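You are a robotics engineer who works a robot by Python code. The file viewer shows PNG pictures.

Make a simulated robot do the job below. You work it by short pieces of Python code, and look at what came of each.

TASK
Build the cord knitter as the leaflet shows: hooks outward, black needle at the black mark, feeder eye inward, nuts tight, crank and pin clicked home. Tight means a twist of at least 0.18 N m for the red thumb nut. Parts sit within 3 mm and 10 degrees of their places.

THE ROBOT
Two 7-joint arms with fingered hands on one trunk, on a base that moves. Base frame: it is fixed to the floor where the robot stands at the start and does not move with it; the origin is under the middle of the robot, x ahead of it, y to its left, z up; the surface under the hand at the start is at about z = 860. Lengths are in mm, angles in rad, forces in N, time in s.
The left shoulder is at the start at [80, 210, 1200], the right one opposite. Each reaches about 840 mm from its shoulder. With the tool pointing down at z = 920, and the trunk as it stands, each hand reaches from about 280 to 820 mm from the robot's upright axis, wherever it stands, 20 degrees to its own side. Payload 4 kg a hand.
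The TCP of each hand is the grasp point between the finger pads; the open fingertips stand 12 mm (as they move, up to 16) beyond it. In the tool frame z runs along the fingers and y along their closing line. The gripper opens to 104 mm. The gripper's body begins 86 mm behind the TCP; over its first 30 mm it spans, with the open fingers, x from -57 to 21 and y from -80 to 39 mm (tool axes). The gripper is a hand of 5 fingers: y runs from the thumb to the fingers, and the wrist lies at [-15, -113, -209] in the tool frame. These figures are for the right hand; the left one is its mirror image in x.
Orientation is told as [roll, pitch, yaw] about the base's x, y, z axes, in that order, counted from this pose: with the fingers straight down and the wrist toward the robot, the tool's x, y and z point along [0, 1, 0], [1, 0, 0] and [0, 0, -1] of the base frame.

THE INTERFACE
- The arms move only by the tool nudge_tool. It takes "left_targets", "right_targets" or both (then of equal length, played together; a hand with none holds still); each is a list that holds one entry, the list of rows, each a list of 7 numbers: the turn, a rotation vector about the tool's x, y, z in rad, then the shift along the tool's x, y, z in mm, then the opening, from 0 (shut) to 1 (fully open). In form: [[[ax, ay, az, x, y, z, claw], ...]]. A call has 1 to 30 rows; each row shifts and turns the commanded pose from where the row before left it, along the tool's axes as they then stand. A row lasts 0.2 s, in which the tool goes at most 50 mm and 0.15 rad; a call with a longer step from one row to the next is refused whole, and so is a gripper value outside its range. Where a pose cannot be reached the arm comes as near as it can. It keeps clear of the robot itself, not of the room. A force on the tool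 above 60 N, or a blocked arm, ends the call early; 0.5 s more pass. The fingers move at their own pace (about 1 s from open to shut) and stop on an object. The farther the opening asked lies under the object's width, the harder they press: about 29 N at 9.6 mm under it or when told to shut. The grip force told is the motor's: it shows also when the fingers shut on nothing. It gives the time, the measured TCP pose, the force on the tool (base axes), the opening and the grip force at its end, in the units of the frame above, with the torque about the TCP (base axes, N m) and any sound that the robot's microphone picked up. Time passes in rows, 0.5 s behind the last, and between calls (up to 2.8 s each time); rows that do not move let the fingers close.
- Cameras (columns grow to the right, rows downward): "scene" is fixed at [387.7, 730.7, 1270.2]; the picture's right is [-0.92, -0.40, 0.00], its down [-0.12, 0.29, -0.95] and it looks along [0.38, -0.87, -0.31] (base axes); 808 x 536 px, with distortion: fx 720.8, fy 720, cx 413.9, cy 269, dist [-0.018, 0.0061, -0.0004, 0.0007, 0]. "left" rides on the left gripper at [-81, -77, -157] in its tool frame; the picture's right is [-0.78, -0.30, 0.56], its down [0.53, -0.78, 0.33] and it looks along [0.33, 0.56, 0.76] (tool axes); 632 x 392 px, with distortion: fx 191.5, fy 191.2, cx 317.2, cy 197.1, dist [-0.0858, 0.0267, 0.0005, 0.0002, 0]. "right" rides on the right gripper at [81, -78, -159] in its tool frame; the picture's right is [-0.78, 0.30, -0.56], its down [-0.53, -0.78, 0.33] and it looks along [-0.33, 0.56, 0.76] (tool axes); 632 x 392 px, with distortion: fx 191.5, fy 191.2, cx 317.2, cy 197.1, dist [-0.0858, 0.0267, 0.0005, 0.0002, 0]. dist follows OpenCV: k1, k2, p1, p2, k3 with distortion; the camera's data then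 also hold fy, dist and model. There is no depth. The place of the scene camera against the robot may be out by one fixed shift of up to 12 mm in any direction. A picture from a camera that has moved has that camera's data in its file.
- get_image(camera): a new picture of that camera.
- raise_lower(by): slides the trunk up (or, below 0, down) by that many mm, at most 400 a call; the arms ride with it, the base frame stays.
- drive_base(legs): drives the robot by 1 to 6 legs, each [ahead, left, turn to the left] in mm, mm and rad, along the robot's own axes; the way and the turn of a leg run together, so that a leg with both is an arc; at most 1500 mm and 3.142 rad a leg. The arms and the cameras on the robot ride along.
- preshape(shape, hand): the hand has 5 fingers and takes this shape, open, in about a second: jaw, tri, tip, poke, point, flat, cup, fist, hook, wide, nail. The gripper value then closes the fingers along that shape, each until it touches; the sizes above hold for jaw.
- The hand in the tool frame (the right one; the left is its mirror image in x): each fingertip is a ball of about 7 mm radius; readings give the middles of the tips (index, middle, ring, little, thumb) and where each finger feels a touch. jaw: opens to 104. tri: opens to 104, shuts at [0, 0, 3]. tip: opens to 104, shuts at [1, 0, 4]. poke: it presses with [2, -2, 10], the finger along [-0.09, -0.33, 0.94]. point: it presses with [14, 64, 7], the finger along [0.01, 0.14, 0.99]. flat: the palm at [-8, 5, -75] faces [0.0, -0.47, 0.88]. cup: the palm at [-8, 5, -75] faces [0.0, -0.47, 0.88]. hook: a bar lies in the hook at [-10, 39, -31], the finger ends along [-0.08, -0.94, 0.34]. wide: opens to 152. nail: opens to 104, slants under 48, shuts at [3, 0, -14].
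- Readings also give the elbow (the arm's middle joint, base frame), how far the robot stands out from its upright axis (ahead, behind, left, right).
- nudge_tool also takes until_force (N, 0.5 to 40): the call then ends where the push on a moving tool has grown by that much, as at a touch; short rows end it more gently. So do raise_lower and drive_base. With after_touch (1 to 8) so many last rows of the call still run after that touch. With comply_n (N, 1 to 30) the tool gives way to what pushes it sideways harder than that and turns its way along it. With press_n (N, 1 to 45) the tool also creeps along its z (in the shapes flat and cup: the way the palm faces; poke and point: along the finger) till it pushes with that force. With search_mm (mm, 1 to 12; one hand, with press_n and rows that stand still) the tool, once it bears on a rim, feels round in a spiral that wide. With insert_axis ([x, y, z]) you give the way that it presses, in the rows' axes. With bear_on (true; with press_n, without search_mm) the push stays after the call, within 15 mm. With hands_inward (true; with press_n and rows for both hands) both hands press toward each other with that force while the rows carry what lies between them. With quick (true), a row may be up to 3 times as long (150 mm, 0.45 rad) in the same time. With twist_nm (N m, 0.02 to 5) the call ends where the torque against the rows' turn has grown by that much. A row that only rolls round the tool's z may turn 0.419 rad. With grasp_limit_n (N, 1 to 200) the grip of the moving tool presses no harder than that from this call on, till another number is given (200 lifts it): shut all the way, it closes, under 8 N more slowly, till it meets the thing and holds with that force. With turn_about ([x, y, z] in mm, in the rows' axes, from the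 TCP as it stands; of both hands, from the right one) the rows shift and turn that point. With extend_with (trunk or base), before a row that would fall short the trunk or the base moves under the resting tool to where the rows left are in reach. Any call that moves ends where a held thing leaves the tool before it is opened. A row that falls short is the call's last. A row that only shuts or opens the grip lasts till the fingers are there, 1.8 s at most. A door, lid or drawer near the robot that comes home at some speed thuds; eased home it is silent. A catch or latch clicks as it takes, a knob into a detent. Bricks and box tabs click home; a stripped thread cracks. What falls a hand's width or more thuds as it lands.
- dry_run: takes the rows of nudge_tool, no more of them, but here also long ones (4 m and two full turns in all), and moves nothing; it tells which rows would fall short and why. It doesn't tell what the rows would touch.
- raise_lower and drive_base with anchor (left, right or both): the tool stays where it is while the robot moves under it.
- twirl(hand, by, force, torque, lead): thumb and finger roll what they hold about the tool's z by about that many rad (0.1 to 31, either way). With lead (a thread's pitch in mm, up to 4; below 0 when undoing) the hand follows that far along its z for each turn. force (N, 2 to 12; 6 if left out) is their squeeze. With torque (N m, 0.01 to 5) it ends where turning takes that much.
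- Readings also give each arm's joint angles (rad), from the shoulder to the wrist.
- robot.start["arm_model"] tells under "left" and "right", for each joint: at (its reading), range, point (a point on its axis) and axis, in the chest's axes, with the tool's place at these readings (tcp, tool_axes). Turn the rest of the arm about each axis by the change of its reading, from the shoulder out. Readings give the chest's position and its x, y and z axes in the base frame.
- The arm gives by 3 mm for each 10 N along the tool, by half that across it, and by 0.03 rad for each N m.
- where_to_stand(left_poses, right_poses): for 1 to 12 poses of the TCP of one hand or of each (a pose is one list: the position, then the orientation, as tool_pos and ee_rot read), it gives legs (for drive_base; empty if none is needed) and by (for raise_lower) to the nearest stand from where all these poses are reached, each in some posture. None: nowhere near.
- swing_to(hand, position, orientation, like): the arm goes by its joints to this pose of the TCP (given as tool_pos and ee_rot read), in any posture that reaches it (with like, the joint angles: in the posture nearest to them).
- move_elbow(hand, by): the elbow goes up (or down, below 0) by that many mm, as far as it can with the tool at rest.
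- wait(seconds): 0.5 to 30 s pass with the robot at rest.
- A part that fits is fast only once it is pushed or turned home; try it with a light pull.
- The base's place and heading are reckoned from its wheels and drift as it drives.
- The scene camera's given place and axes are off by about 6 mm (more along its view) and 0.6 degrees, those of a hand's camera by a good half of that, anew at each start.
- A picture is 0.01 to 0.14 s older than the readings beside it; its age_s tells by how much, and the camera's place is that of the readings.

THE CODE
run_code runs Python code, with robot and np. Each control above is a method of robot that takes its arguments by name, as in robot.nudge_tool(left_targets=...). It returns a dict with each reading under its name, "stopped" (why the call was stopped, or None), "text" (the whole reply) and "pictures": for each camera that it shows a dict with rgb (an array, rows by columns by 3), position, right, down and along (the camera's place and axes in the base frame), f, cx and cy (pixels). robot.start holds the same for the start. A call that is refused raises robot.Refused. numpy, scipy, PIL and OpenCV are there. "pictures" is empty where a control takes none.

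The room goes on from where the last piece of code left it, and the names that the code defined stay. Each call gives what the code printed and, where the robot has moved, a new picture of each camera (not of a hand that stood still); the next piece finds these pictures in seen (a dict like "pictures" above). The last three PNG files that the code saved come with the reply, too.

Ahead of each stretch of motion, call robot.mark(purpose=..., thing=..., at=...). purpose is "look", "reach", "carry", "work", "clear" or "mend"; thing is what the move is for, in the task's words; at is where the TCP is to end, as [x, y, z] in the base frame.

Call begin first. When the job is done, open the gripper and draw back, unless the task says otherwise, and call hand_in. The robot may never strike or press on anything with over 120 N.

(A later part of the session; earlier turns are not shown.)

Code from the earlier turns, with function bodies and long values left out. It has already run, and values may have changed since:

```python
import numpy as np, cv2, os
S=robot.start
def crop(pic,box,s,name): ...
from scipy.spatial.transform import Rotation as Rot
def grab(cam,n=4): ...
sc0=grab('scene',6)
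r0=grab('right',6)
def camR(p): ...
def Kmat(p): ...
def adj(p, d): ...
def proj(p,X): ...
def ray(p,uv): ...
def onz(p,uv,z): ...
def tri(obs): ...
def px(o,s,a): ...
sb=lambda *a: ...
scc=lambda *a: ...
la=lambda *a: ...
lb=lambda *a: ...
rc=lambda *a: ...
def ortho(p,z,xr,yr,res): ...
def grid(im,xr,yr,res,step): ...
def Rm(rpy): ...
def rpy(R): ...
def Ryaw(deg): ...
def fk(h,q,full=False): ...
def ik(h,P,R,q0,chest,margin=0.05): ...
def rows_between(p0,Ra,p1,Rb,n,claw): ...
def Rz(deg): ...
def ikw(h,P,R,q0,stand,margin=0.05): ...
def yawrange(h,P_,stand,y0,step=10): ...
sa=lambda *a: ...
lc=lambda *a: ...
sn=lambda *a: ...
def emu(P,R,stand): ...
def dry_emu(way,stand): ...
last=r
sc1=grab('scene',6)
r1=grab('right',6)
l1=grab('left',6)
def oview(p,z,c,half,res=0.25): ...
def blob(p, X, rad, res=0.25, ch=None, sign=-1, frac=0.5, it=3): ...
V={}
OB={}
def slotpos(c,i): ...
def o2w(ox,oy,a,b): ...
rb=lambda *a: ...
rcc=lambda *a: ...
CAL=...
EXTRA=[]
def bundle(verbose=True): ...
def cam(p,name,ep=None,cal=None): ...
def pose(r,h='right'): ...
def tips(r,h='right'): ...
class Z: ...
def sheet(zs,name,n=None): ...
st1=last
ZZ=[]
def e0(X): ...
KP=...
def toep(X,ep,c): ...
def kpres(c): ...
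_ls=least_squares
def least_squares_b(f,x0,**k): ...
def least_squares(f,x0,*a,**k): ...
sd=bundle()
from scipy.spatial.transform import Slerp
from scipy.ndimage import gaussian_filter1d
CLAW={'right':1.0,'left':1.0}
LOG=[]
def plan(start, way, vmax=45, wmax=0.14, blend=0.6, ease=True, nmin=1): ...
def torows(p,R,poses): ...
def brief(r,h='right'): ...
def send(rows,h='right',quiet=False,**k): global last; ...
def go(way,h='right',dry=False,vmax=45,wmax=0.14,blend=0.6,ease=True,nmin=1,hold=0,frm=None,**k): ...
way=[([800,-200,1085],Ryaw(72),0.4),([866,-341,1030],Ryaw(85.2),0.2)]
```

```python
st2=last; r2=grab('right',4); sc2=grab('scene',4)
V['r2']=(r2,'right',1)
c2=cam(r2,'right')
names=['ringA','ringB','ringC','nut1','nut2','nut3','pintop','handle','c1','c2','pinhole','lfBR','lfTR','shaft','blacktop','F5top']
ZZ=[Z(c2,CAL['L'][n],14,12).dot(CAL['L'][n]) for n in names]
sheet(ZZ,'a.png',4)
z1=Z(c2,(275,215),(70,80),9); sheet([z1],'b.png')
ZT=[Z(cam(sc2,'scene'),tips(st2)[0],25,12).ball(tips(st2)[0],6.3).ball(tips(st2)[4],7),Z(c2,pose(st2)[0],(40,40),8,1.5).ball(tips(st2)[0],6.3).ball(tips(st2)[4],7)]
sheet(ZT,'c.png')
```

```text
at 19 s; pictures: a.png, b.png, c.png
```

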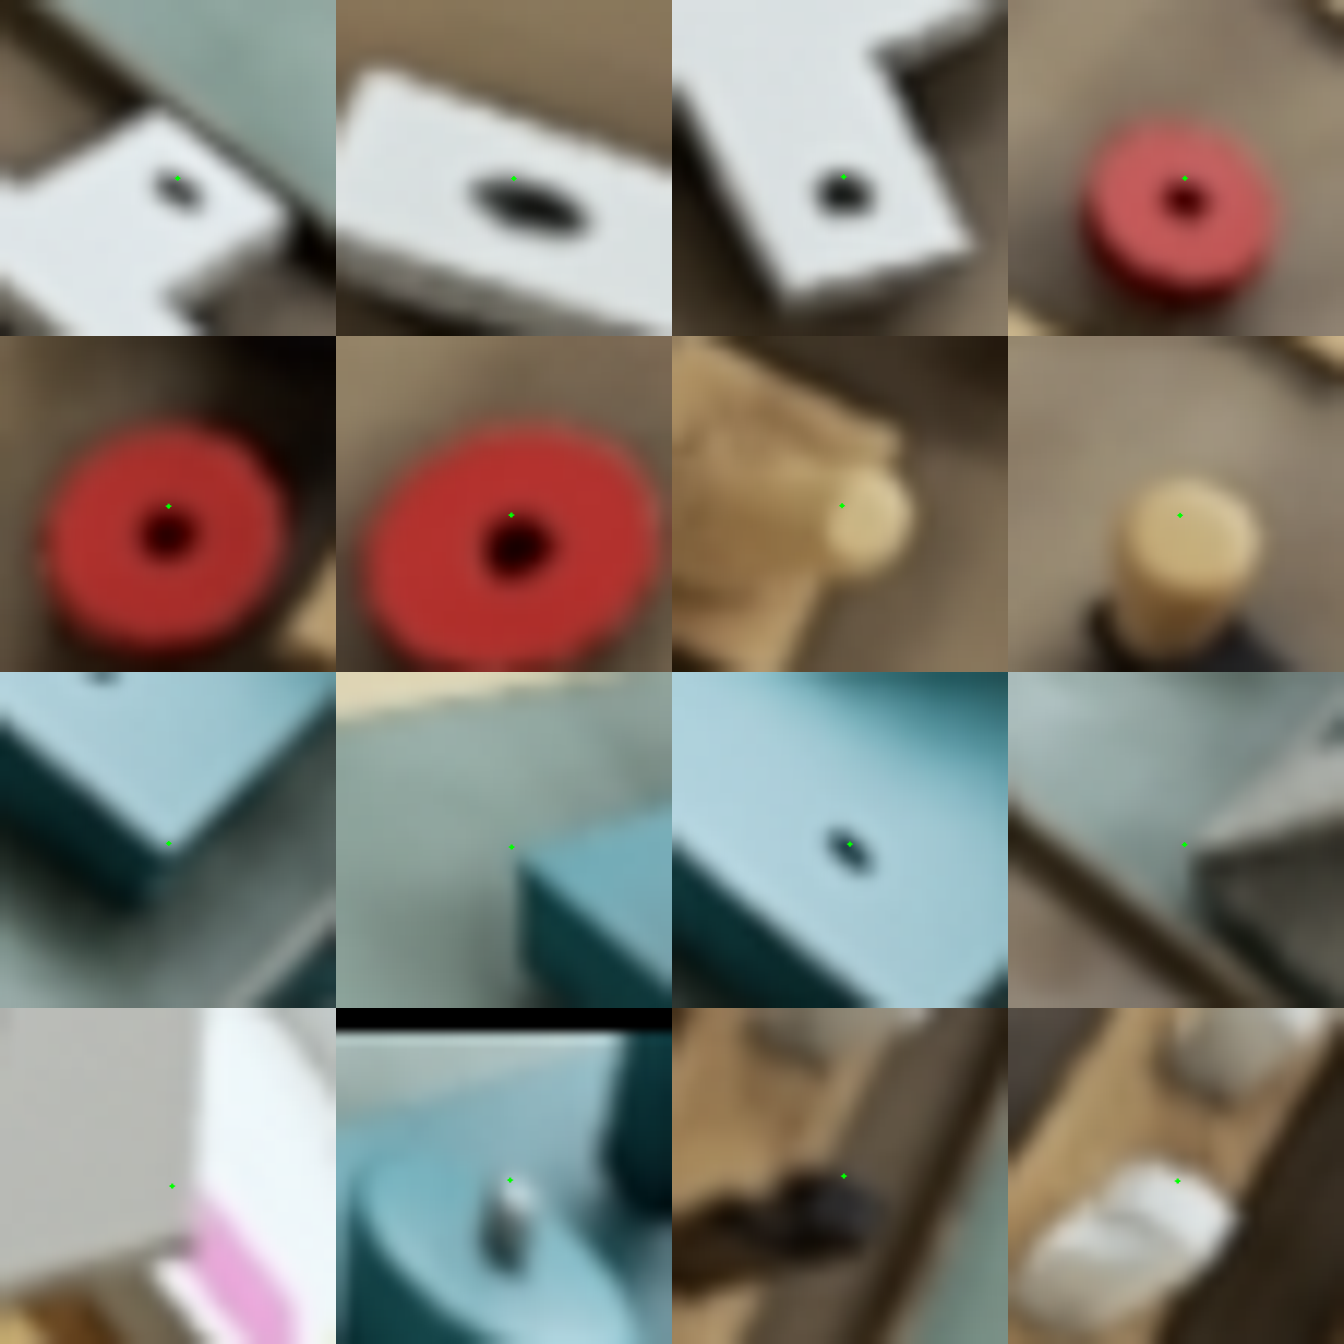

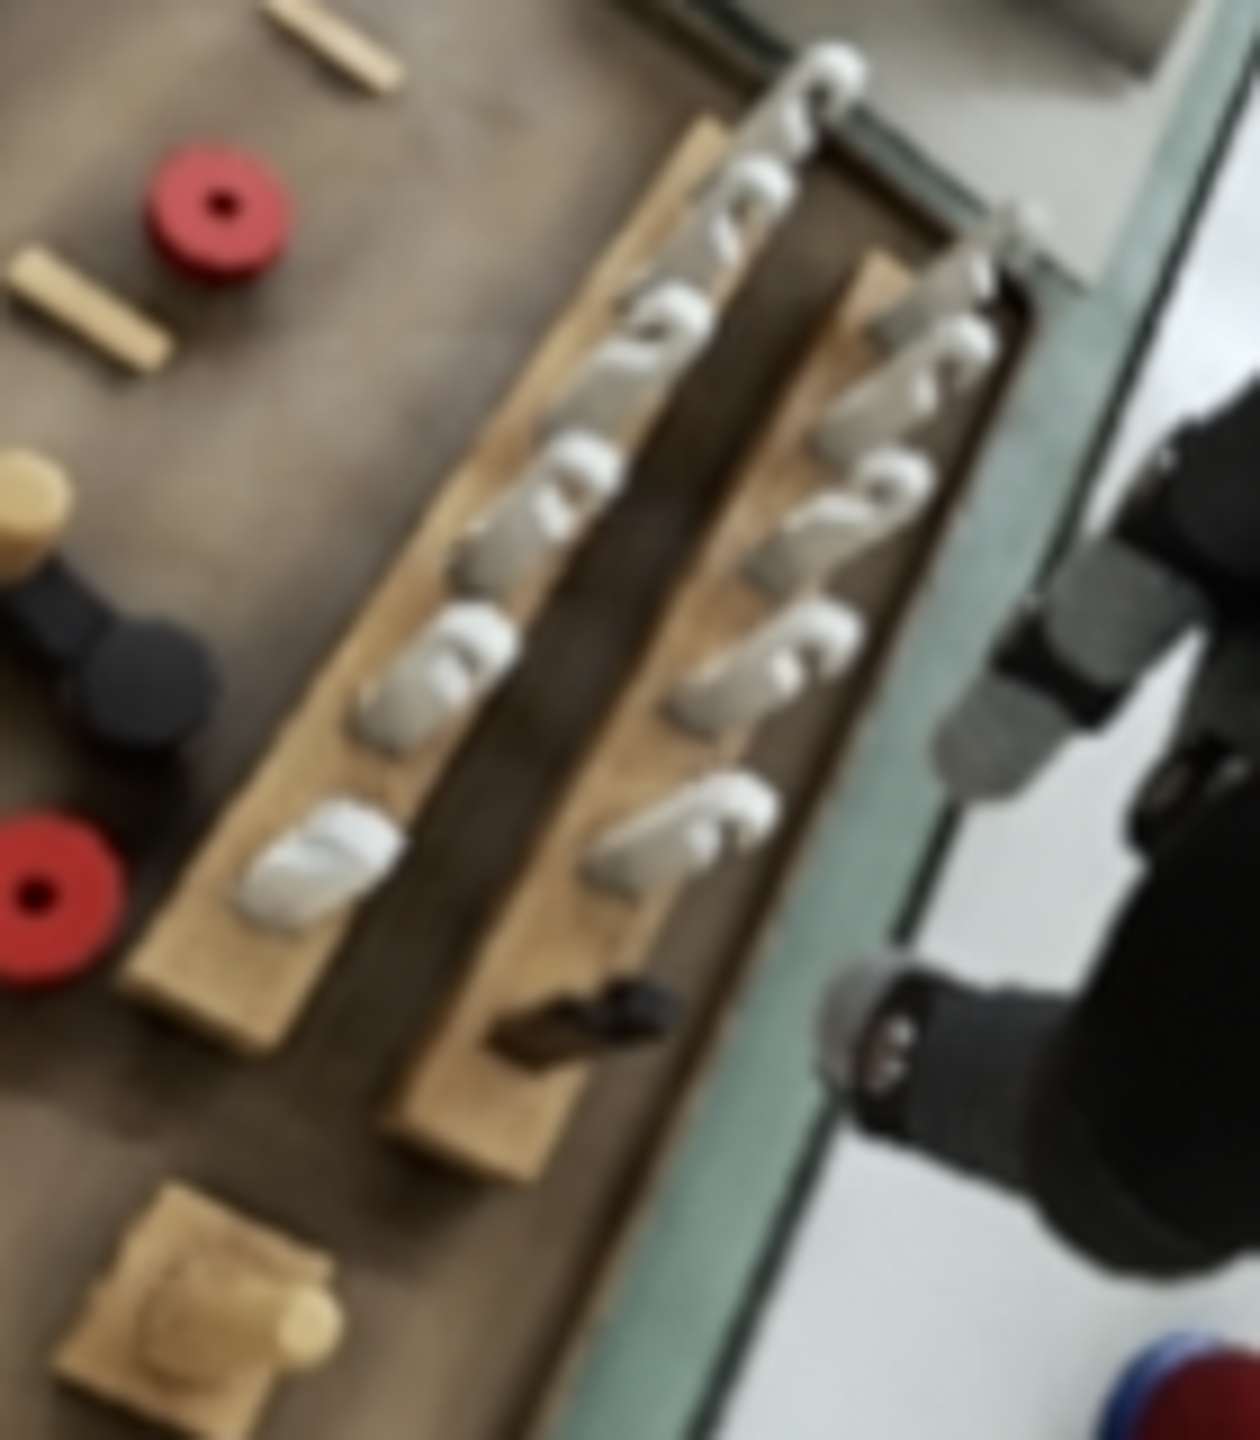

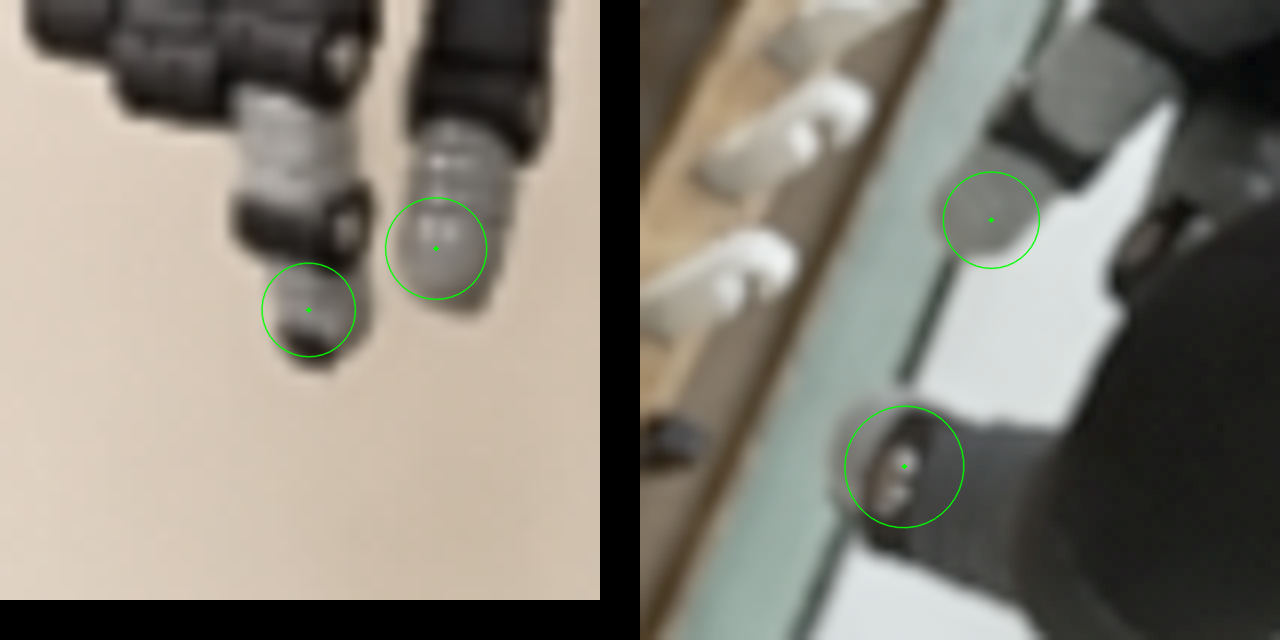

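```python
pk=dict(ringA=(178,192),ringB=(194,207),ringC=(171,194),nut1=(177,201),nut2=(167,198),nut3=(182,210),pintop=(196,184),handle=(182,199),c1=(168,184),c2=(184,194),pinhole=(177,179),lfBR=(184,184),shaft=(176,184),blacktop=(166,204),F5top=(170,192))
for n,z in zip(names,ZZ):
    if n in pk: OB[('r2',n)]=(z.inv(*pk[n]),0.25 if n[:3] in('rin','nut') or n=='pinhole' else 0.6)
KP+=[(sc2,'scene',1,tips(st2)[0],ZT[0].inv(320,322),0.5),(sc2,'scene',1,tips(st2)[4],ZT[0].inv(445,268),0.5),
     (r2,'right',1,tips(st2)[0],ZT[1].inv(342,207),0.5),(r2,'right',1,tips(st2)[4],ZT[1].inv(248,452),0.7)]
sd=bundle(); print(kpres(CAL))
for n,v in CAL['L'].items(): print(n,v,sd['L'][n])
```

```text
scene [0.47 0.65 0.21] [ 1.9  -0.45  2.63] sd [0.06 0.08 0.09] [1.27 0.96 1.9 ]
left [-0.04  0.18  0.17] [-1.76  1.32 -9.38] sd [0.12 0.12 0.09] [1.   0.94 0.83]
right [-0.03  0.14 -0.25] [4.27 2.9  3.29] sd [0.09 0.12 0.08] [0.53 0.52 0.67]
cyl [651.97 195.57 952.21 175.21  45.11] [0.55 0.58 0.54 0.09 0.09] ep {0: (array([-0.83,  6.47]), np.float64(-1.1))} cost 53.33813862862866 312
sc0 rms 0.21 {'lfBR': array([-0.61, -0.4 ])} 
l0 rms 0.27 {'pintop': array([-1.14, -0.11]), 'handle': array([-0.71,  0.42])} [-0.11 -0.1  -0.14]
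r0 rms 0.25 {'pintop': array([ 0.67, -0.2 ]), 'handle': array([0.7 , 0.33])} [-0.01 -0.03 -0.04]
r1 rms 0.16 {} [ 0.12 -0.02  0.21]
l1 rms 0.10 {} [ 0.09  0.18 -0.03]
r2 rms 0.23 {'pintop': array([-0.76,  0.16])} [-0.03 -0.1  -0.1 ]
[ 0.69  0.75 -0.09 -0.43 -1.32 -0.56 -0.29 -0.37 -0.41  0.22  0.32  0.83 -0.15 -1.34 -0.47 -0.86 -0.05 -2.07 -0.19  1.04  0.99  0.54]
F5top [ 819.81 -337.97  945.02] [0.73 0.79 0.92]
blacktop [ 869.23 -344.41  944.02] [0.81 0.81 0.96]
c1 [740.86  -2.09 882.  ] [0.75 0.84 0.93]
c2 [532.31  13.99 881.31] [0.71 0.87 0.92]
c3 [556.31 314.4  880.04] [1.07 3.67 5.58]
handle [ 754.79 -300.85  906.24] [0.74 0.83 0.98]
lfBR [757.32 -73.38 866.7 ] [0.68 0.79 0.83]
lfTR [ 902.09  -87.53 1125.94] [1.2  1.34 0.79]
nut1 [ 754.59 -220.48  881.03] [0.52 0.62 0.63]
nut2 [ 787.05 -350.75  880.81] [0.53 0.61 0.71]
nut3 [ 750.32 -393.93  880.61] [0.54 0.64 0.72]
pinhole [708.36  32.44 882.98] [0.6  0.66 0.89]
pintop [ 837.61 -400.65  951.41] [0.74 0.77 0.98]
ringA [ 633.29 -106.15  882.17] [0.53 0.68 0.61]
ringB [ 542.92 -229.11  882.13] [0.63 0.72 0.64]
ringC [ 694.31 -245.92  882.5 ] [0.53 0.63 0.62]
shaft [589.85  55.41 921.58] [0.68 0.83 0.86]
socket [644.16 107.85 911.55] [1.03 1.12 4.56]
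spool [ 499.73 -380.64  916.37] [0.79 1.28 0.96]
stud1 [659.08 283.31 973.17] [0.9  1.17 0.94]
stud2 [572.39 157.95 972.4 ] [0.74 0.93 0.86]
stud3 [723.74 145.46 973.11] [0.94 1.19 1.  ]
at 19 s; pictures: none, as the robot has not moved
```

```python
c2=cam(r2,'right'); cs=cam(sc1,'scene')
tp={'F0':(838,62),'F1':(765,178),'F2':(683,302),'F3':(593,452),'F4':(485,627),'F5':(360,827),'B0':(1022,218),'B1':(968,333),'B2':(903,468),'B3':(835,622),'B4':(748,795),'B5':(645,1005)}
NP={k:onz(c2,z1.inv(*v),944.0) for k,v in tp.items()}
for k,v in NP.items(): print(k,v)
HOOK={k:(-1 if k in('F2','F5','B2','B5') else 1) for k in tp}
ND=dict(W=10.5,T=4.5,L=74)
def nprof():
    W,L=ND['W']/2,ND['L']; a=np.linspace(np.pi,0,9)
    arch=[(W*np.cos(t),W-W*np.sin(t)) for t in a]
    inner=[((W-3)*np.cos(t),W-(W-3)*np.sin(t)) for t in a[::-1]]
    return np.array([(-W,L)]+arch+[(W,13),(W-3,13)]+inner+[(-W+3,19.5),(W,26.5),(W,L)])
def nframe(ang,tu=0,tn=0):
    # columns: u (hook way), n (normal), d (down the needle); tu,tn = lean of the foot toward u, n (deg)
    u=np.array([np.cos(np.radians(ang)),np.sin(np.radians(ang)),0]); n=np.array([-u[1],u[0],0])
    d=np.array([0,0,-1.])+np.tan(np.radians(tu))*u+np.tan(np.radians(tn))*n; d/=np.linalg.norm(d)
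    u=u-d*(u@d); u/=np.linalg.norm(u); return np.c_[u,np.cross(u,d),d]
def drawn(z,top,Fm,col=(0,255,0),Lmax=None):
    pr=nprof().copy()
    if Lmax: pr[:,1]=np.minimum(pr[:,1],Lmax)
    fs=[top+np.outer(pr[:,0],Fm[:,0])+np.outer(pr[:,1],Fm[:,2])+s*ND['T']/2*Fm[:,1] for s in(1,-1)]
    near=0 if (z.p['position']-top)@Fm[:,1]>0 else 1
    z.line(fs[near],col,True); z.line(fs[1-near],tuple(int(c*0.6) for c in col),True)
    for i in (0,-1): z.line([fs[0][i],fs[1][i]],col)
    return z
za=Z(c2,(275,215),(55,60),12); zb=Z(cs,(385,272),(45,40),15)
for k,v in NP.items():
    for z in(za,zb): drawn(z,v+[0,0,0.7],nframe(-4.8 if HOOK[k]>0 else 175.2),Lmax=61.5)
sheet([za],'a.png'); sheet([zb],'b.png')
```

```text
F0 [ 839.22 -159.54  944.  ]
F1 [ 835.44 -195.68  944.  ]
F2 [ 831.16 -230.11  944.  ]
F3 [ 827.89 -265.59  944.  ]
F4 [ 824.01 -301.83  944.  ]
F5 [ 819.82 -337.74  944.  ]
B0 [ 887.43 -166.44  944.  ]
B1 [ 884.11 -200.61  944.  ]
B2 [ 880.32 -236.34  944.  ]
B3 [ 877.54 -271.58  944.  ]
B4 [ 873.03 -307.24  944.  ]
B5 [ 868.6 -344.7  944. ]
at 19 s; pictures: a.png, b.png
```

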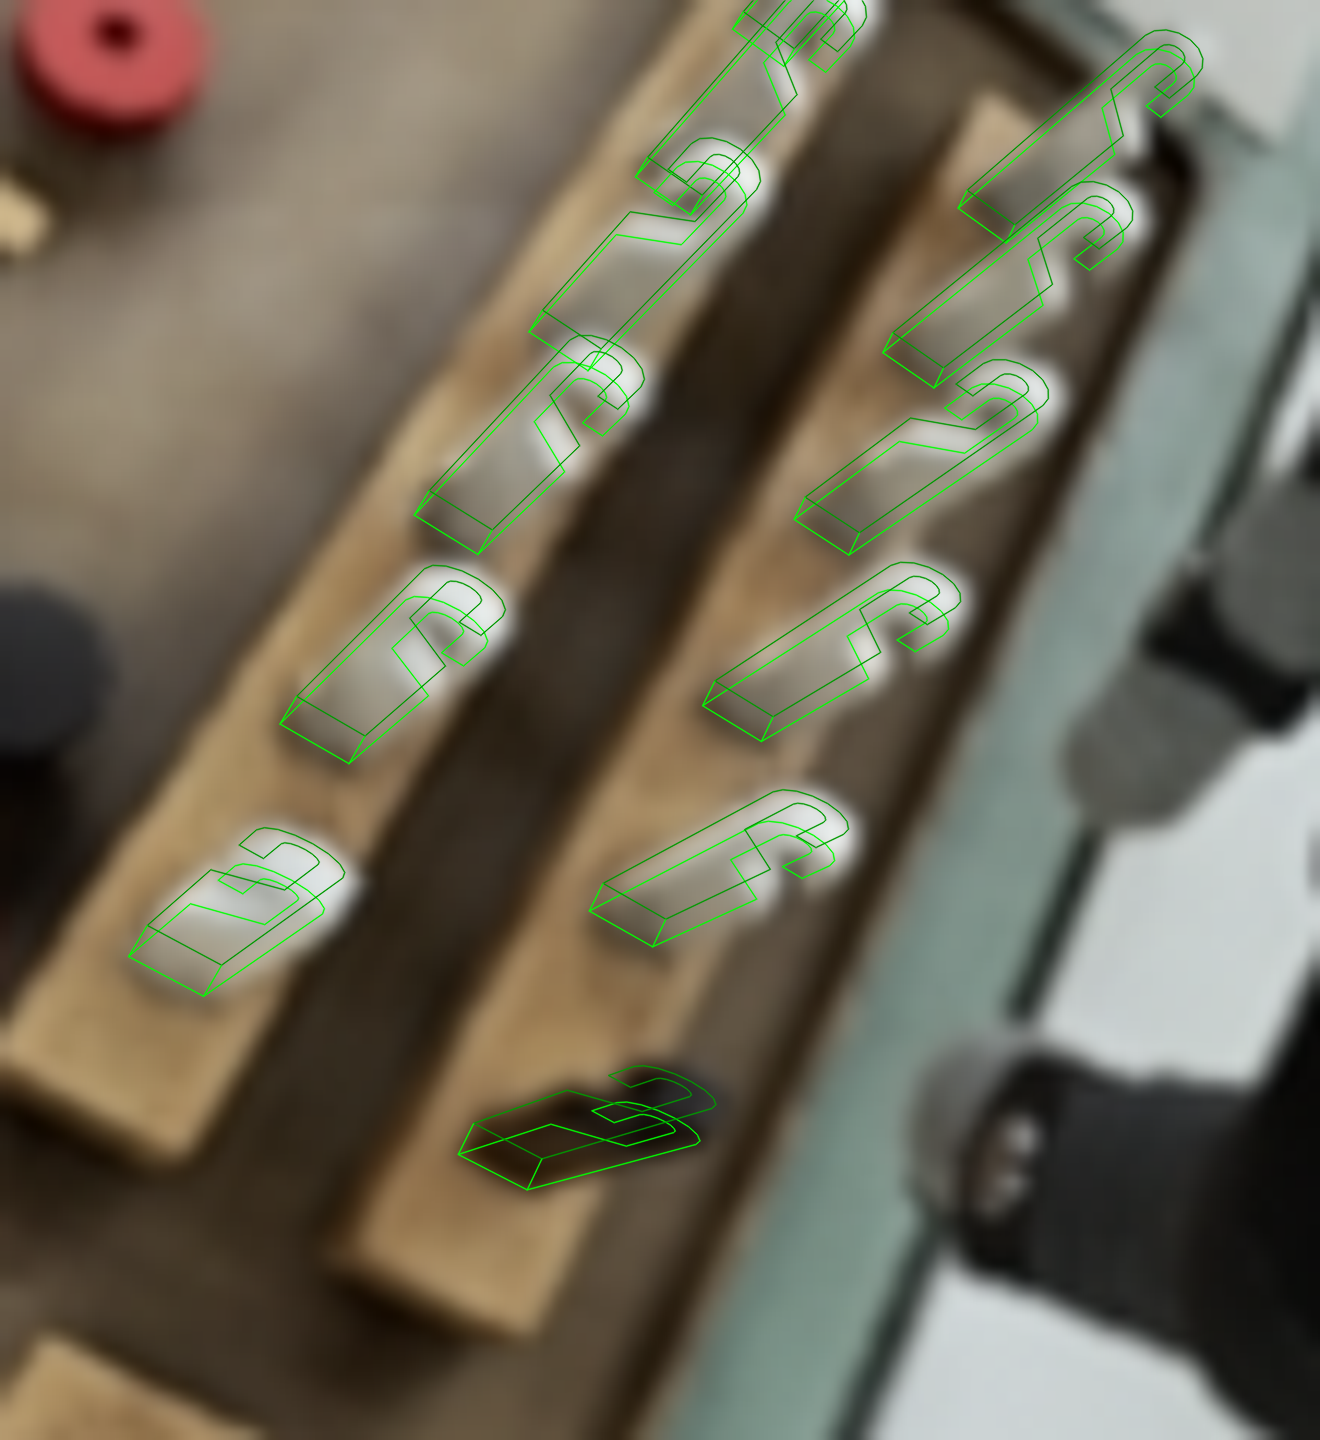

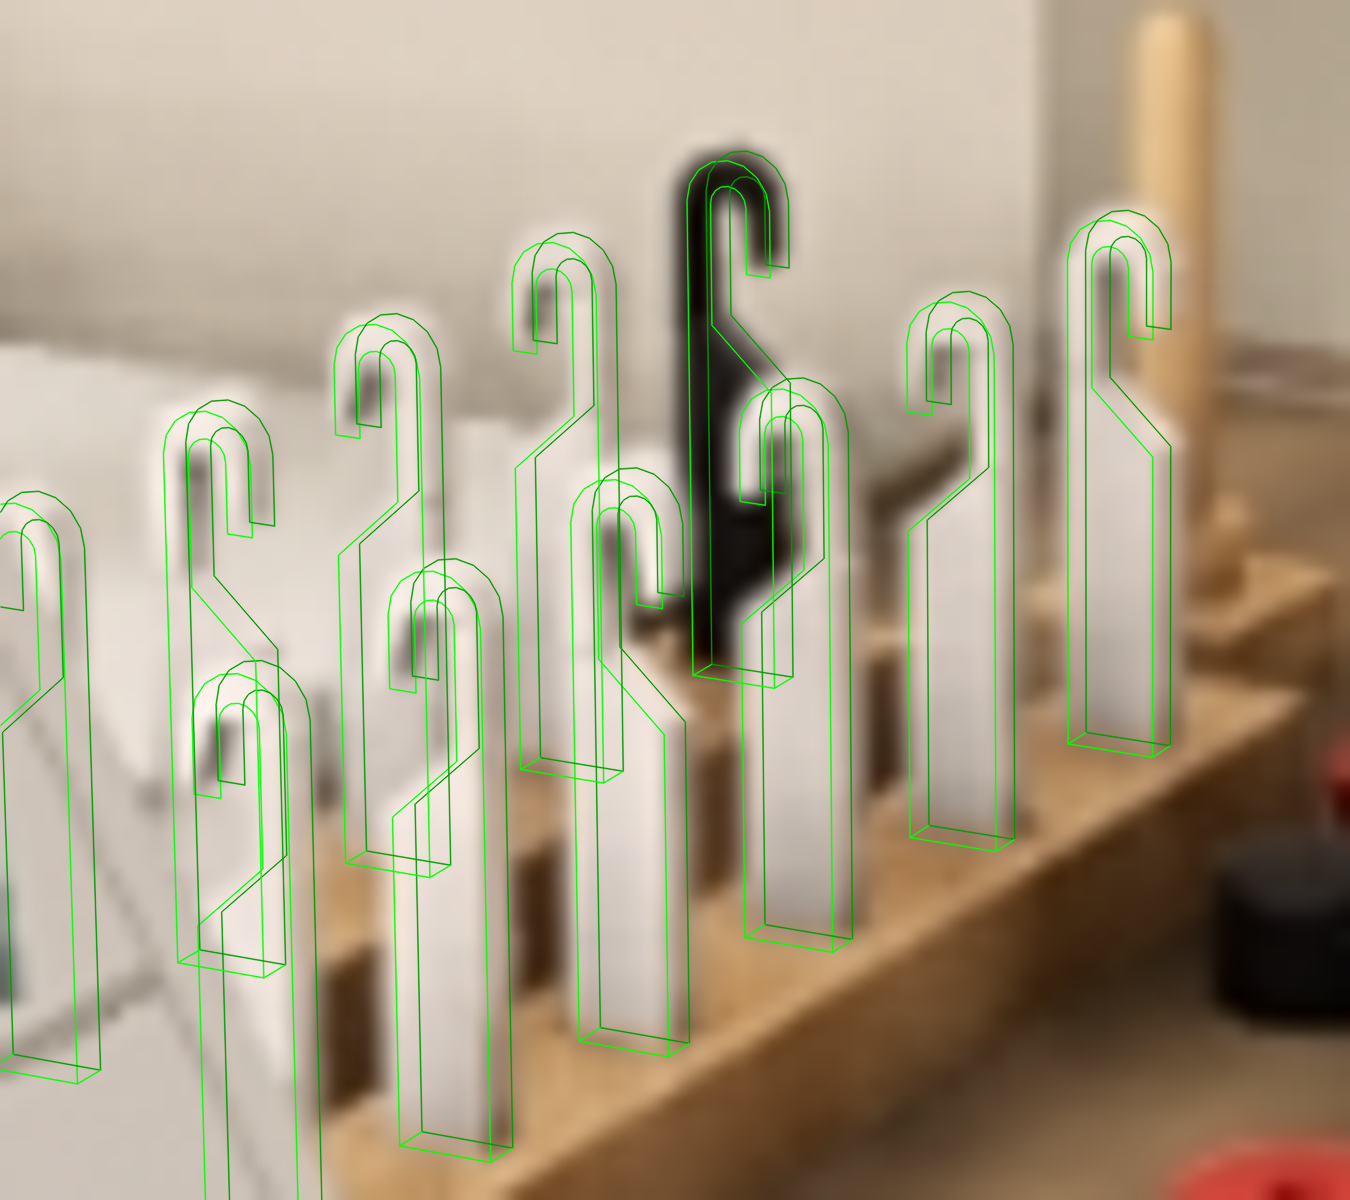

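```python
ND.update(W=11.3,T=5.0)
RA=83.8; ry=np.array([np.cos(np.radians(RA)),np.sin(np.radians(RA)),0]); rx=np.array([ry[1],-ry[0],0])
F5=np.array([820.1,-338.1,945.3])
for i in range(6): NP['F%d'%i]=F5+ry*35.9*(5-i); NP['B%d'%i]=NP['F%d'%i]+rx*49.8
Rg=Ryaw(RA); tgt=NP['B5']+[0,0,-7+3.6]+Rg@[0.4,0,0]
robot.mark(purpose='reach',thing='black needle',at=tgt.tolist())
r=go([(tgt+[0,0,25],Rg,0.17),(tgt,Rg,0.17)],vmax=25); st3=r
r3=grab('right',3); sc3=grab('scene',3)
def show_hand(r,rp,sp,top,Fm,name='a.png',Lmax=None):
    T=tips(r); c=top+Fm[:,2]*25
    a=Z(cam(rp,'right'),c,(36,36),11,1.3); b=Z(cam(sp,'scene'),c,(36,36),11)
    for z in(a,b): drawn(z,top,Fm,Lmax=Lmax); z.ball(T[0],6.3,(255,0,0)).ball(T[4],7.3,(255,0,0))
    sheet([a,b],name); return a,b
zz=show_hand(r,r3,sc3,NP['B5'],nframe(RA+90),Lmax=60.5)
```

```text
t 20.6 stop None pos [ 865.4 -344.1  940.3] rpy [ 0.4  -0.06 83.94] F [-0.1, -0.2, -0.2] M [-0.02, -0.02, -0.04] w 15.5 g 0.0 elbow [578.0, -407.3, 1087.5] q [1.639, 1.234, -0.794, 0.686, 1.41, -1.78, -1.569] tips [0.7, 15.5, 4.1] [0.1, -16.4, 4.0] {"right joints allow a turn about the tool's z of": [2.967, -0.524]}
at 21 s; pictures: scene, right, a.png
```

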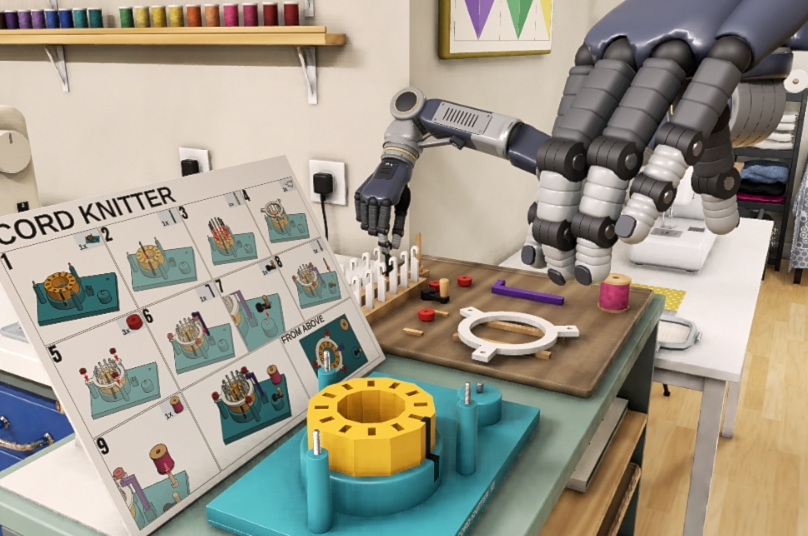

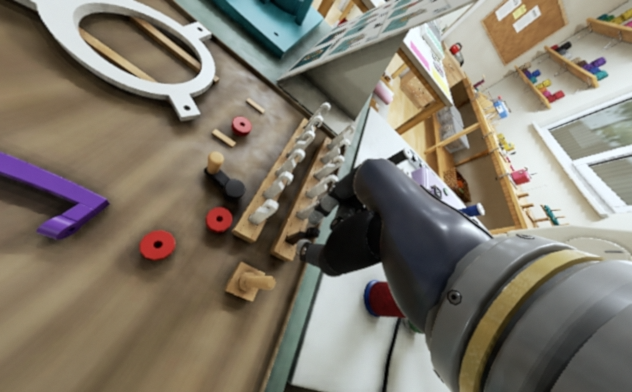

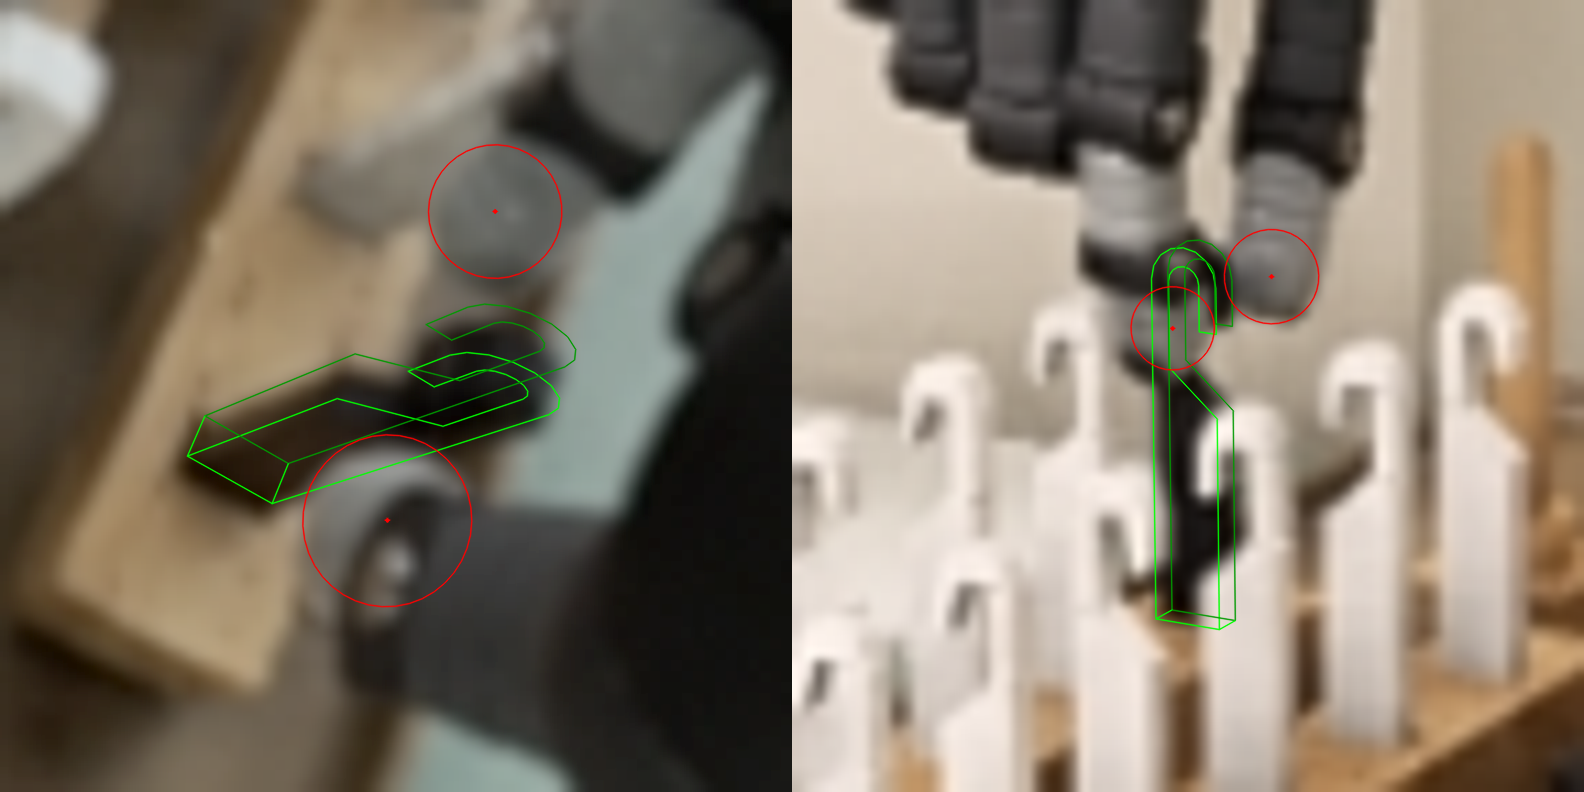

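```python
def mount(pic,r,h='right'):
    p,R=pose(r,h); return R.T@(pic['position']-p), camR(pic)@R
for pic,r_ in [(r0,S),(r1,st1),(r2,st2),(r3,st3),(seen['right'],st3)]:
    m=mount(pic,r_); print(m[0],np.round(m[1].ravel(),4).tolist())
w=robot.wait(seconds=0.5); brief(w); print(w['chest position'],st3['chest position'],st2['chest position'])
print(tgt)
```

```text
[  80.62  -78.46 -158.77] [-0.7763, 0.296, -0.5566, -0.5356, -0.7754, 0.3347, -0.3325, 0.5579, 0.7604]
[  82.17  -78.29 -158.58] [-0.7762, 0.2949, -0.5572, -0.5344, -0.7767, 0.3334, -0.3345, 0.5566, 0.7605]
[  82.32  -77.35 -159.06] [-0.7775, 0.2953, -0.5553, -0.5328, -0.7783, 0.3321, -0.3341, 0.5541, 0.7624]
[  81.4   -78.96 -157.11] [-0.7765, 0.2964, -0.5561, -0.5348, -0.7767, 0.3328, -0.3332, 0.5558, 0.7616]
[  81.4   -78.96 -157.11] [-0.7765, 0.2964, -0.5561, -0.5348, -0.7767, 0.3328, -0.3332, 0.5558, 0.7616]
t 21.1 stop None pos [ 865.4 -344.   940.5] rpy [ 0.4  -0.06 83.94] F [-0.6, 1.0, -1.0] M [-0.01, -0.02, -0.02] w 15.5 g 0.0 elbow [578.0, -407.3, 1087.5] q [1.639, 1.234, -0.794, 0.686, 1.41, -1.78, -1.569] tips [0.7, 15.5, 4.1] [0.1, -16.4, 4.0] {'left_mean force': [-0.07, -0.01, 0.48], 'right_mean force': [-0.14, 0.03, 0.11]}
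[162.8, -152.2, 1198.6] [162.8, -152.3, 1198.6] [162.0, -149.9, 1200.8]
[ 869.21 -343.44  941.9 ]
at 21 s; pictures: scene
```

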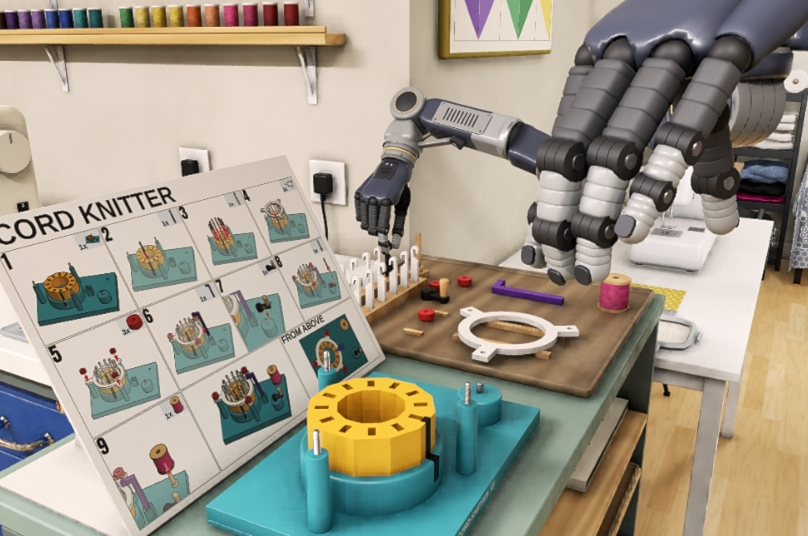

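```python
src=open('/dev/null').read()
import types
def bundle(verbose=True,dvs=(0.002,0.7)):
    names=sorted({k[1] for k in OB if not k[1].startswith('slot')})
    for n in names:
        if n not in CAL['L']:
            CAL['L'][n]=tri([(cam(*V[v]),o[0]) for (v,m),o in OB.items() if m==n and o[1]<10])[0]
    eps=sorted(CAL['ep']); vs=[v for v in V if V[v][1]!='scene']
    x0=np.r_[CAL['scene'],CAL['left'],CAL['right'],CAL['cyl'],np.concatenate([CAL['ep'][e] for e in eps]),np.concatenate([CAL['L'][n] for n in names]),np.concatenate([CAL.get('dv',{}).get(v,np.zeros(6)) for v in vs])]
    def un(x):
        c=dict(scene=x[:6],left=x[6:12],right=x[12:18],cyl=x[18:23]); k=23
        c['ep']={e:x[k+3*i:k+3*i+3] for i,e in enumerate(eps)}; k+=3*len(eps)
        c['L']={n:x[k+3*i:k+3*i+3] for i,n in enumerate(names)}; k+=3*len(names)
        c['dv']={v:x[k+6*i:k+6*i+6] for i,v in enumerate(vs)}; return c
    byv={v:[(m,o) for (w,m),o in OB.items() if w==v] for v in V}
    def f(x,det=False):
        c=un(x); out=[]; D={}
        for v,l in byv.items():
            if not l: continue
            q=cam(*V[v],cal=c)
            if v in c['dv']: q=adj(q,c['dv'][v])
            X=[slotpos(c['cyl'],int(m[4:])) if m.startswith('slot') else c['L'][m] for m,o in l]
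            e=proj(q,X)-np.array([o[0] for m,o in l]); out.append((e/np.array([o[1] for m,o in l])[:,None]).ravel())
            if det: D[v]={m:ee.round(2) for (m,o),ee in zip(l,e) if o[1]<10}
        out+=[c['scene']/([0.01]*3+[10]*3),c['left']/([0.005]*3+[3,3,5]),c['right']/([0.005]*3+[3,3,5])]
        out+=[c['ep'][e]/[15,15,0.03] for e in eps]+[c['dv'][v]/([dvs[0]]*3+[dvs[1]]*3) for v in vs]
        out+=[np.atleast_1d(g(c)) for g in EXTRA]
        return D if det else np.concatenate(out)
    s=_ls(f,x0,x_scale='jac'); CAL.update(un(s.x))
    sd=np.sqrt(np.diag(np.linalg.pinv(s.jac.T@s.jac))); sdc=un(sd)
    if verbose:
        for k in('scene','left','right'): print(k,np.degrees(CAL[k][:3]),CAL[k][3:],'sd',np.degrees(sdc[k][:3]),sdc[k][3:])
        print('cyl',CAL['cyl'],sdc['cyl'],'ep',{e:(v[:2],np.degrees(v[2]).round(2)) for e,v in CAL['ep'].items()},'cost',s.cost,len(s.fun))
        D=f(s.x,True)
        for v,d in D.items(): print(v,'rms %.2f'%np.sqrt(np.mean([e**2 for e in d.values()])),{m:e for m,e in d.items() if np.abs(e).max()>0.6}, (np.degrees(CAL['dv'][v][:3]),camR(V[v][0]).T@CAL['dv'][v][3:]) if v in CAL['dv'] else '')
    return sdc
def camv(v):
    q=cam(*V[v]); return adj(q,CAL['dv'][v]) if v in CAL['dv'] else q
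V['r3']=(r3,'right',1); c3=cam(r3,'right')
for n in ['ringA','ringC','nut1','nut2','nut3']:
    ch=0 if n.startswith('nut') else None
    uv=blob(c3,CAL['L'][n],7.5,ch=ch,it=5); OB[('r3',n)]=(uv,0.2); print(n,uv-proj(c3,CAL['L'][n])[0])
    for v in ('r2','r0','l0','sc0'):
        uv=blob(camv(v),CAL['L'][n],7.5 if v!='sc0' else 8,ch=ch,it=5); print('   ',v,uv-OB[(v,n)][0])
names=['c1','lfBR','pintop','handle','F5top']
ZZ=[Z(c3,CAL['L'][n],14,12).dot(CAL['L'][n]) for n in names]; sheet(ZZ,'a.png',5)
```

```text
ringA [-0.96 -0.01]
    r2 [ 0.   -0.07]
    r0 [0.01 0.18]
    l0 [0.14 0.2 ]
    sc0 [0.27 0.  ]
ringC [-0.93  0.68]
    r2 [0.09 0.01]
    r0 [0.02 0.07]
    l0 [0.04 0.25]
    sc0 [0.39 0.26]
nut1 [-0.8   0.82]
    r2 [ 0.01 -0.01]
    r0 [0.11 0.02]
    l0 [ 0.03 -0.15]
    sc0 [-0.34  0.18]
nut2 [-1.05  0.96]
    r2 [0.12 0.  ]
    r0 [ 0.18 -0.17]
    l0 [-0.02 -0.08]
    sc0 [-1.35 -1.34]
nut3 [-1.17  1.44]
    r2 [-0.06  0.1 ]
    r0 [ 0.2  -0.09]
    l0 [0.04 0.19]
    sc0 [-0.26 -0.61]
at 21 s; pictures: a.png
```

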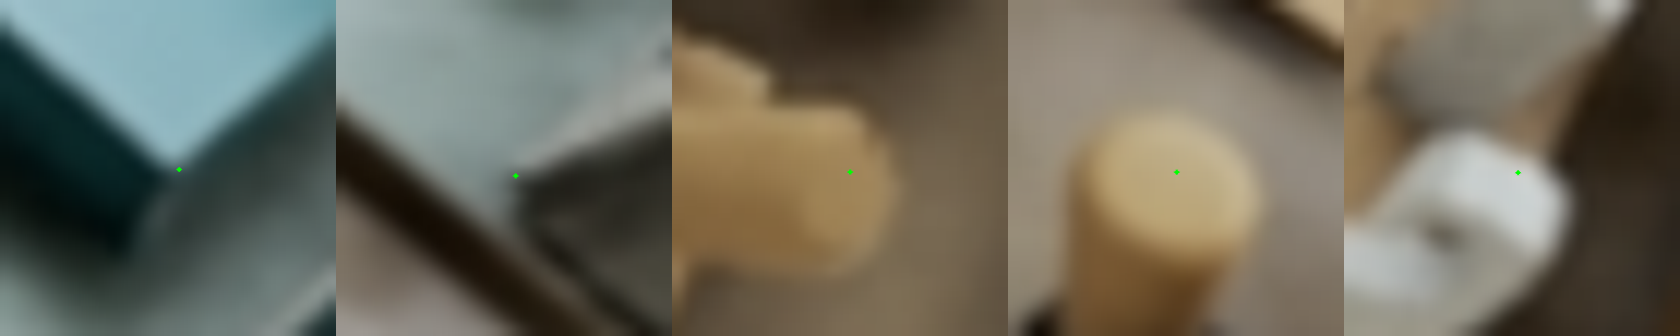

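```python
for n,z,a in zip(names,ZZ,[(168,172),(170,177),(172,186),(165,183),(165,184)]): OB[('r3',n)]=(z.inv(*a),0.5)
for n in ('pintop','handle'):
    for v in('sc0','l0','r0'): OB[(v,n)]=(OB[(v,n)][0],1.2)
# hand-camera fingertip points are kept in the tool frame, scene ones use the view-corrected hand pose
MP=np.array([81.4,-78.3,-158.6]); MR=np.mean([mount(p,r_)[1] for p,r_ in[(r0,S),(r1,st1),(r2,st2),(r3,st3)]],0); U,_,Vt=np.linalg.svd(MR); MR=U@Vt
def toolpose(q_nom):   # tool pose that belongs to an (uncorrected-mount) camera pose
    R=camR(q_nom).T@MR; return q_nom['position']-R@MP,R
def truepose(v,c=None):
    c=c or CAL; return toolpose(adj(V[v][0],c['dv'].get(v,np.zeros(6))))
TC=dict(position=MP,right=MR[0],down=MR[1],along=MR[2],**{k:r0[k] for k in('f','fy','cx','cy','dist')})
ft=lambda r_,i:np.array(r_['right_fingertips'][i])
KH=[(ft(st1,0),KP[2][4],0.9),(ft(st2,0),KP[9][4],0.7),(ft(st2,4),KP[10][4],0.9)]
KS=[('r1',ft(st1,0),KP[0][4],0.7),('r1',ft(st1,4),KP[1][4],0.7),('r2',ft(st2,0),KP[7][4],0.6),('r2',ft(st2,4),KP[8][4],0.6),('r3',ft(st3,4),zz[1].inv(1275-792,280),0.6)]
KP0=[KP[4],KP[5],KP[6]]
def kpres(c):
    o=[(proj(cam(p,n,ep,c),toep(X,ep,c))[0]-uv)/(1.5*s) for p,n,ep,X,uv,s in KP0]
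    q=adj(TC,c['right']); o+=[(proj(q,X)[0]-uv)/s for X,uv,s in KH]
    q=cam(sc0,'scene',0,c)
    for v,X,uv,s in KS:
        p,R=truepose(v,c); o.append((proj(q,p+R@X)[0]-uv)/s)
    return np.concatenate(o)
EXTRA[:]=[kpres,lambda c:(c['cyl'][4]-45)/0.2]
sd=bundle(); print(kpres(CAL))
for v,r_ in[('r1',st1),('r2',st2),('r3',st3)]:
    p,R=truepose(v); print(v,p,np.degrees(rpy(R)),'| cam data',toolpose(V[v][0])[0],'| reading',r_['right_tool_pos'],np.degrees(r_['right_ee_rot']))
for n in('F5top','blacktop','nut2'): print(n,CAL['L'][n])
```

```text
scene [0.43 0.66 0.15] [ 1.6  -0.8   2.17] sd [0.07 0.11 0.1 ] [1.77 1.28 2.36]
left [-0.02  0.09  0.17] [-1.29  1.51 -9.84] sd [0.14 0.15 0.12] [1.28 1.21 1.1 ]
right [-0.15  0.09 -0.23] [4.18 1.79 3.23] sd [0.11 0.13 0.11] [0.6  0.63 0.73]
cyl [651.75 195.64 952.14 175.18  45.1 ] [0.92 0.88 0.71 0.12 0.1 ] ep {0: (array([-1.15,  6.97]), np.float64(-1.16))} cost 39.65062539340334 338
sc0 rms 0.24 {'pintop': array([-0.14, -0.87])} 
l0 rms 0.32 {'pintop': array([-1.63, -0.06]), 'handle': array([-1.11,  0.41])} (array([ 0.04,  0.01, -0.  ]), array([-0.09,  0.04,  0.3 ]))
r0 rms 0.27 {'pintop': array([ 0.76, -0.49]), 'handle': array([0.76, 0.09])} (array([-0.02, -0.01, -0.03]), array([-0.01,  0.02,  0.04]))
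r1 rms 0.15 {} (array([-0.02,  0.07, -0.03]), array([ 0.3 , -0.1 , -0.34]))
l1 rms 0.09 {} (array([-0.06,  0.01,  0.03]), array([-0.18, -0.19, -0.15]))
r2 rms 0.18 {} (array([ 0.05, -0.11,  0.02]), array([ 0.07, -0.26, -0.3 ]))
r3 rms 0.09 {} (array([-0.01,  0.06,  0.04]), array([-0.19,  0.53,  0.09]))
[-0.07  0.32  0.33  0.59 -0.19 -1.01 -1.52 -0.44 -0.3   0.43  0.6   0.16  0.37  0.52 -0.35 -0.23 -0.09 -0.73  0.25 -1.82 -1.07  0.22]
r1 [ 720.78   57.91 1146.79] [-0.01  0.06 53.37] | cam data [ 720.28   58.13 1147.02] | reading [720.7, 57.7, 1146.9] [ 0.11  0.11 53.4 ]
r2 [ 865.39 -340.81 1031.69] [-0.15  0.23 85.2 ] | cam data [ 865.67 -340.62 1032.17] | reading [866.5, -341.2, 1031.9] [-0.29  0.11 85.26]
r3 [ 865.24 -344.26  938.95] [ 0.38 -0.07 83.91] | cam data [ 865.27 -344.81  938.76] | reading [865.4, -344.1, 940.3] [ 0.4  -0.06 83.94]
F5top [ 818.96 -337.92  945.04]
blacktop [ 868.32 -344.53  943.82]
nut2 [ 786.01 -350.83  880.63]
at 21 s; pictures: none, as the robot has not moved
```

```python
F5=np.array([819.3,-338.0,945.0])
for i in range(6): NP['F%d'%i]=F5+ry*35.9*(5-i); NP['B%d'%i]=NP['F%d'%i]+rx*49.8
za=Z(camv('r3'),(295,195),(60,65),11,1.3); zb=Z(camv('r2'),(275,205),(55,65),11,1.3)
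for k,v in NP.items():
    for z in(za,zb): drawn(z,v,nframe(RA-90 if HOOK[k]>0 else RA+90),Lmax=60.5)
sheet([za],'a.png'); sheet([zb],'b.png')
zb=Z(cam(sc1,'scene'),(385,272),(45,40),15)
for k,v in NP.items(): drawn(zb,v,nframe(RA-90 if HOOK[k]>0 else RA+90),Lmax=60.5)
sheet([zb],'c.png')
```

```text
at 21 s; pictures: a.png, b.png, c.png
```

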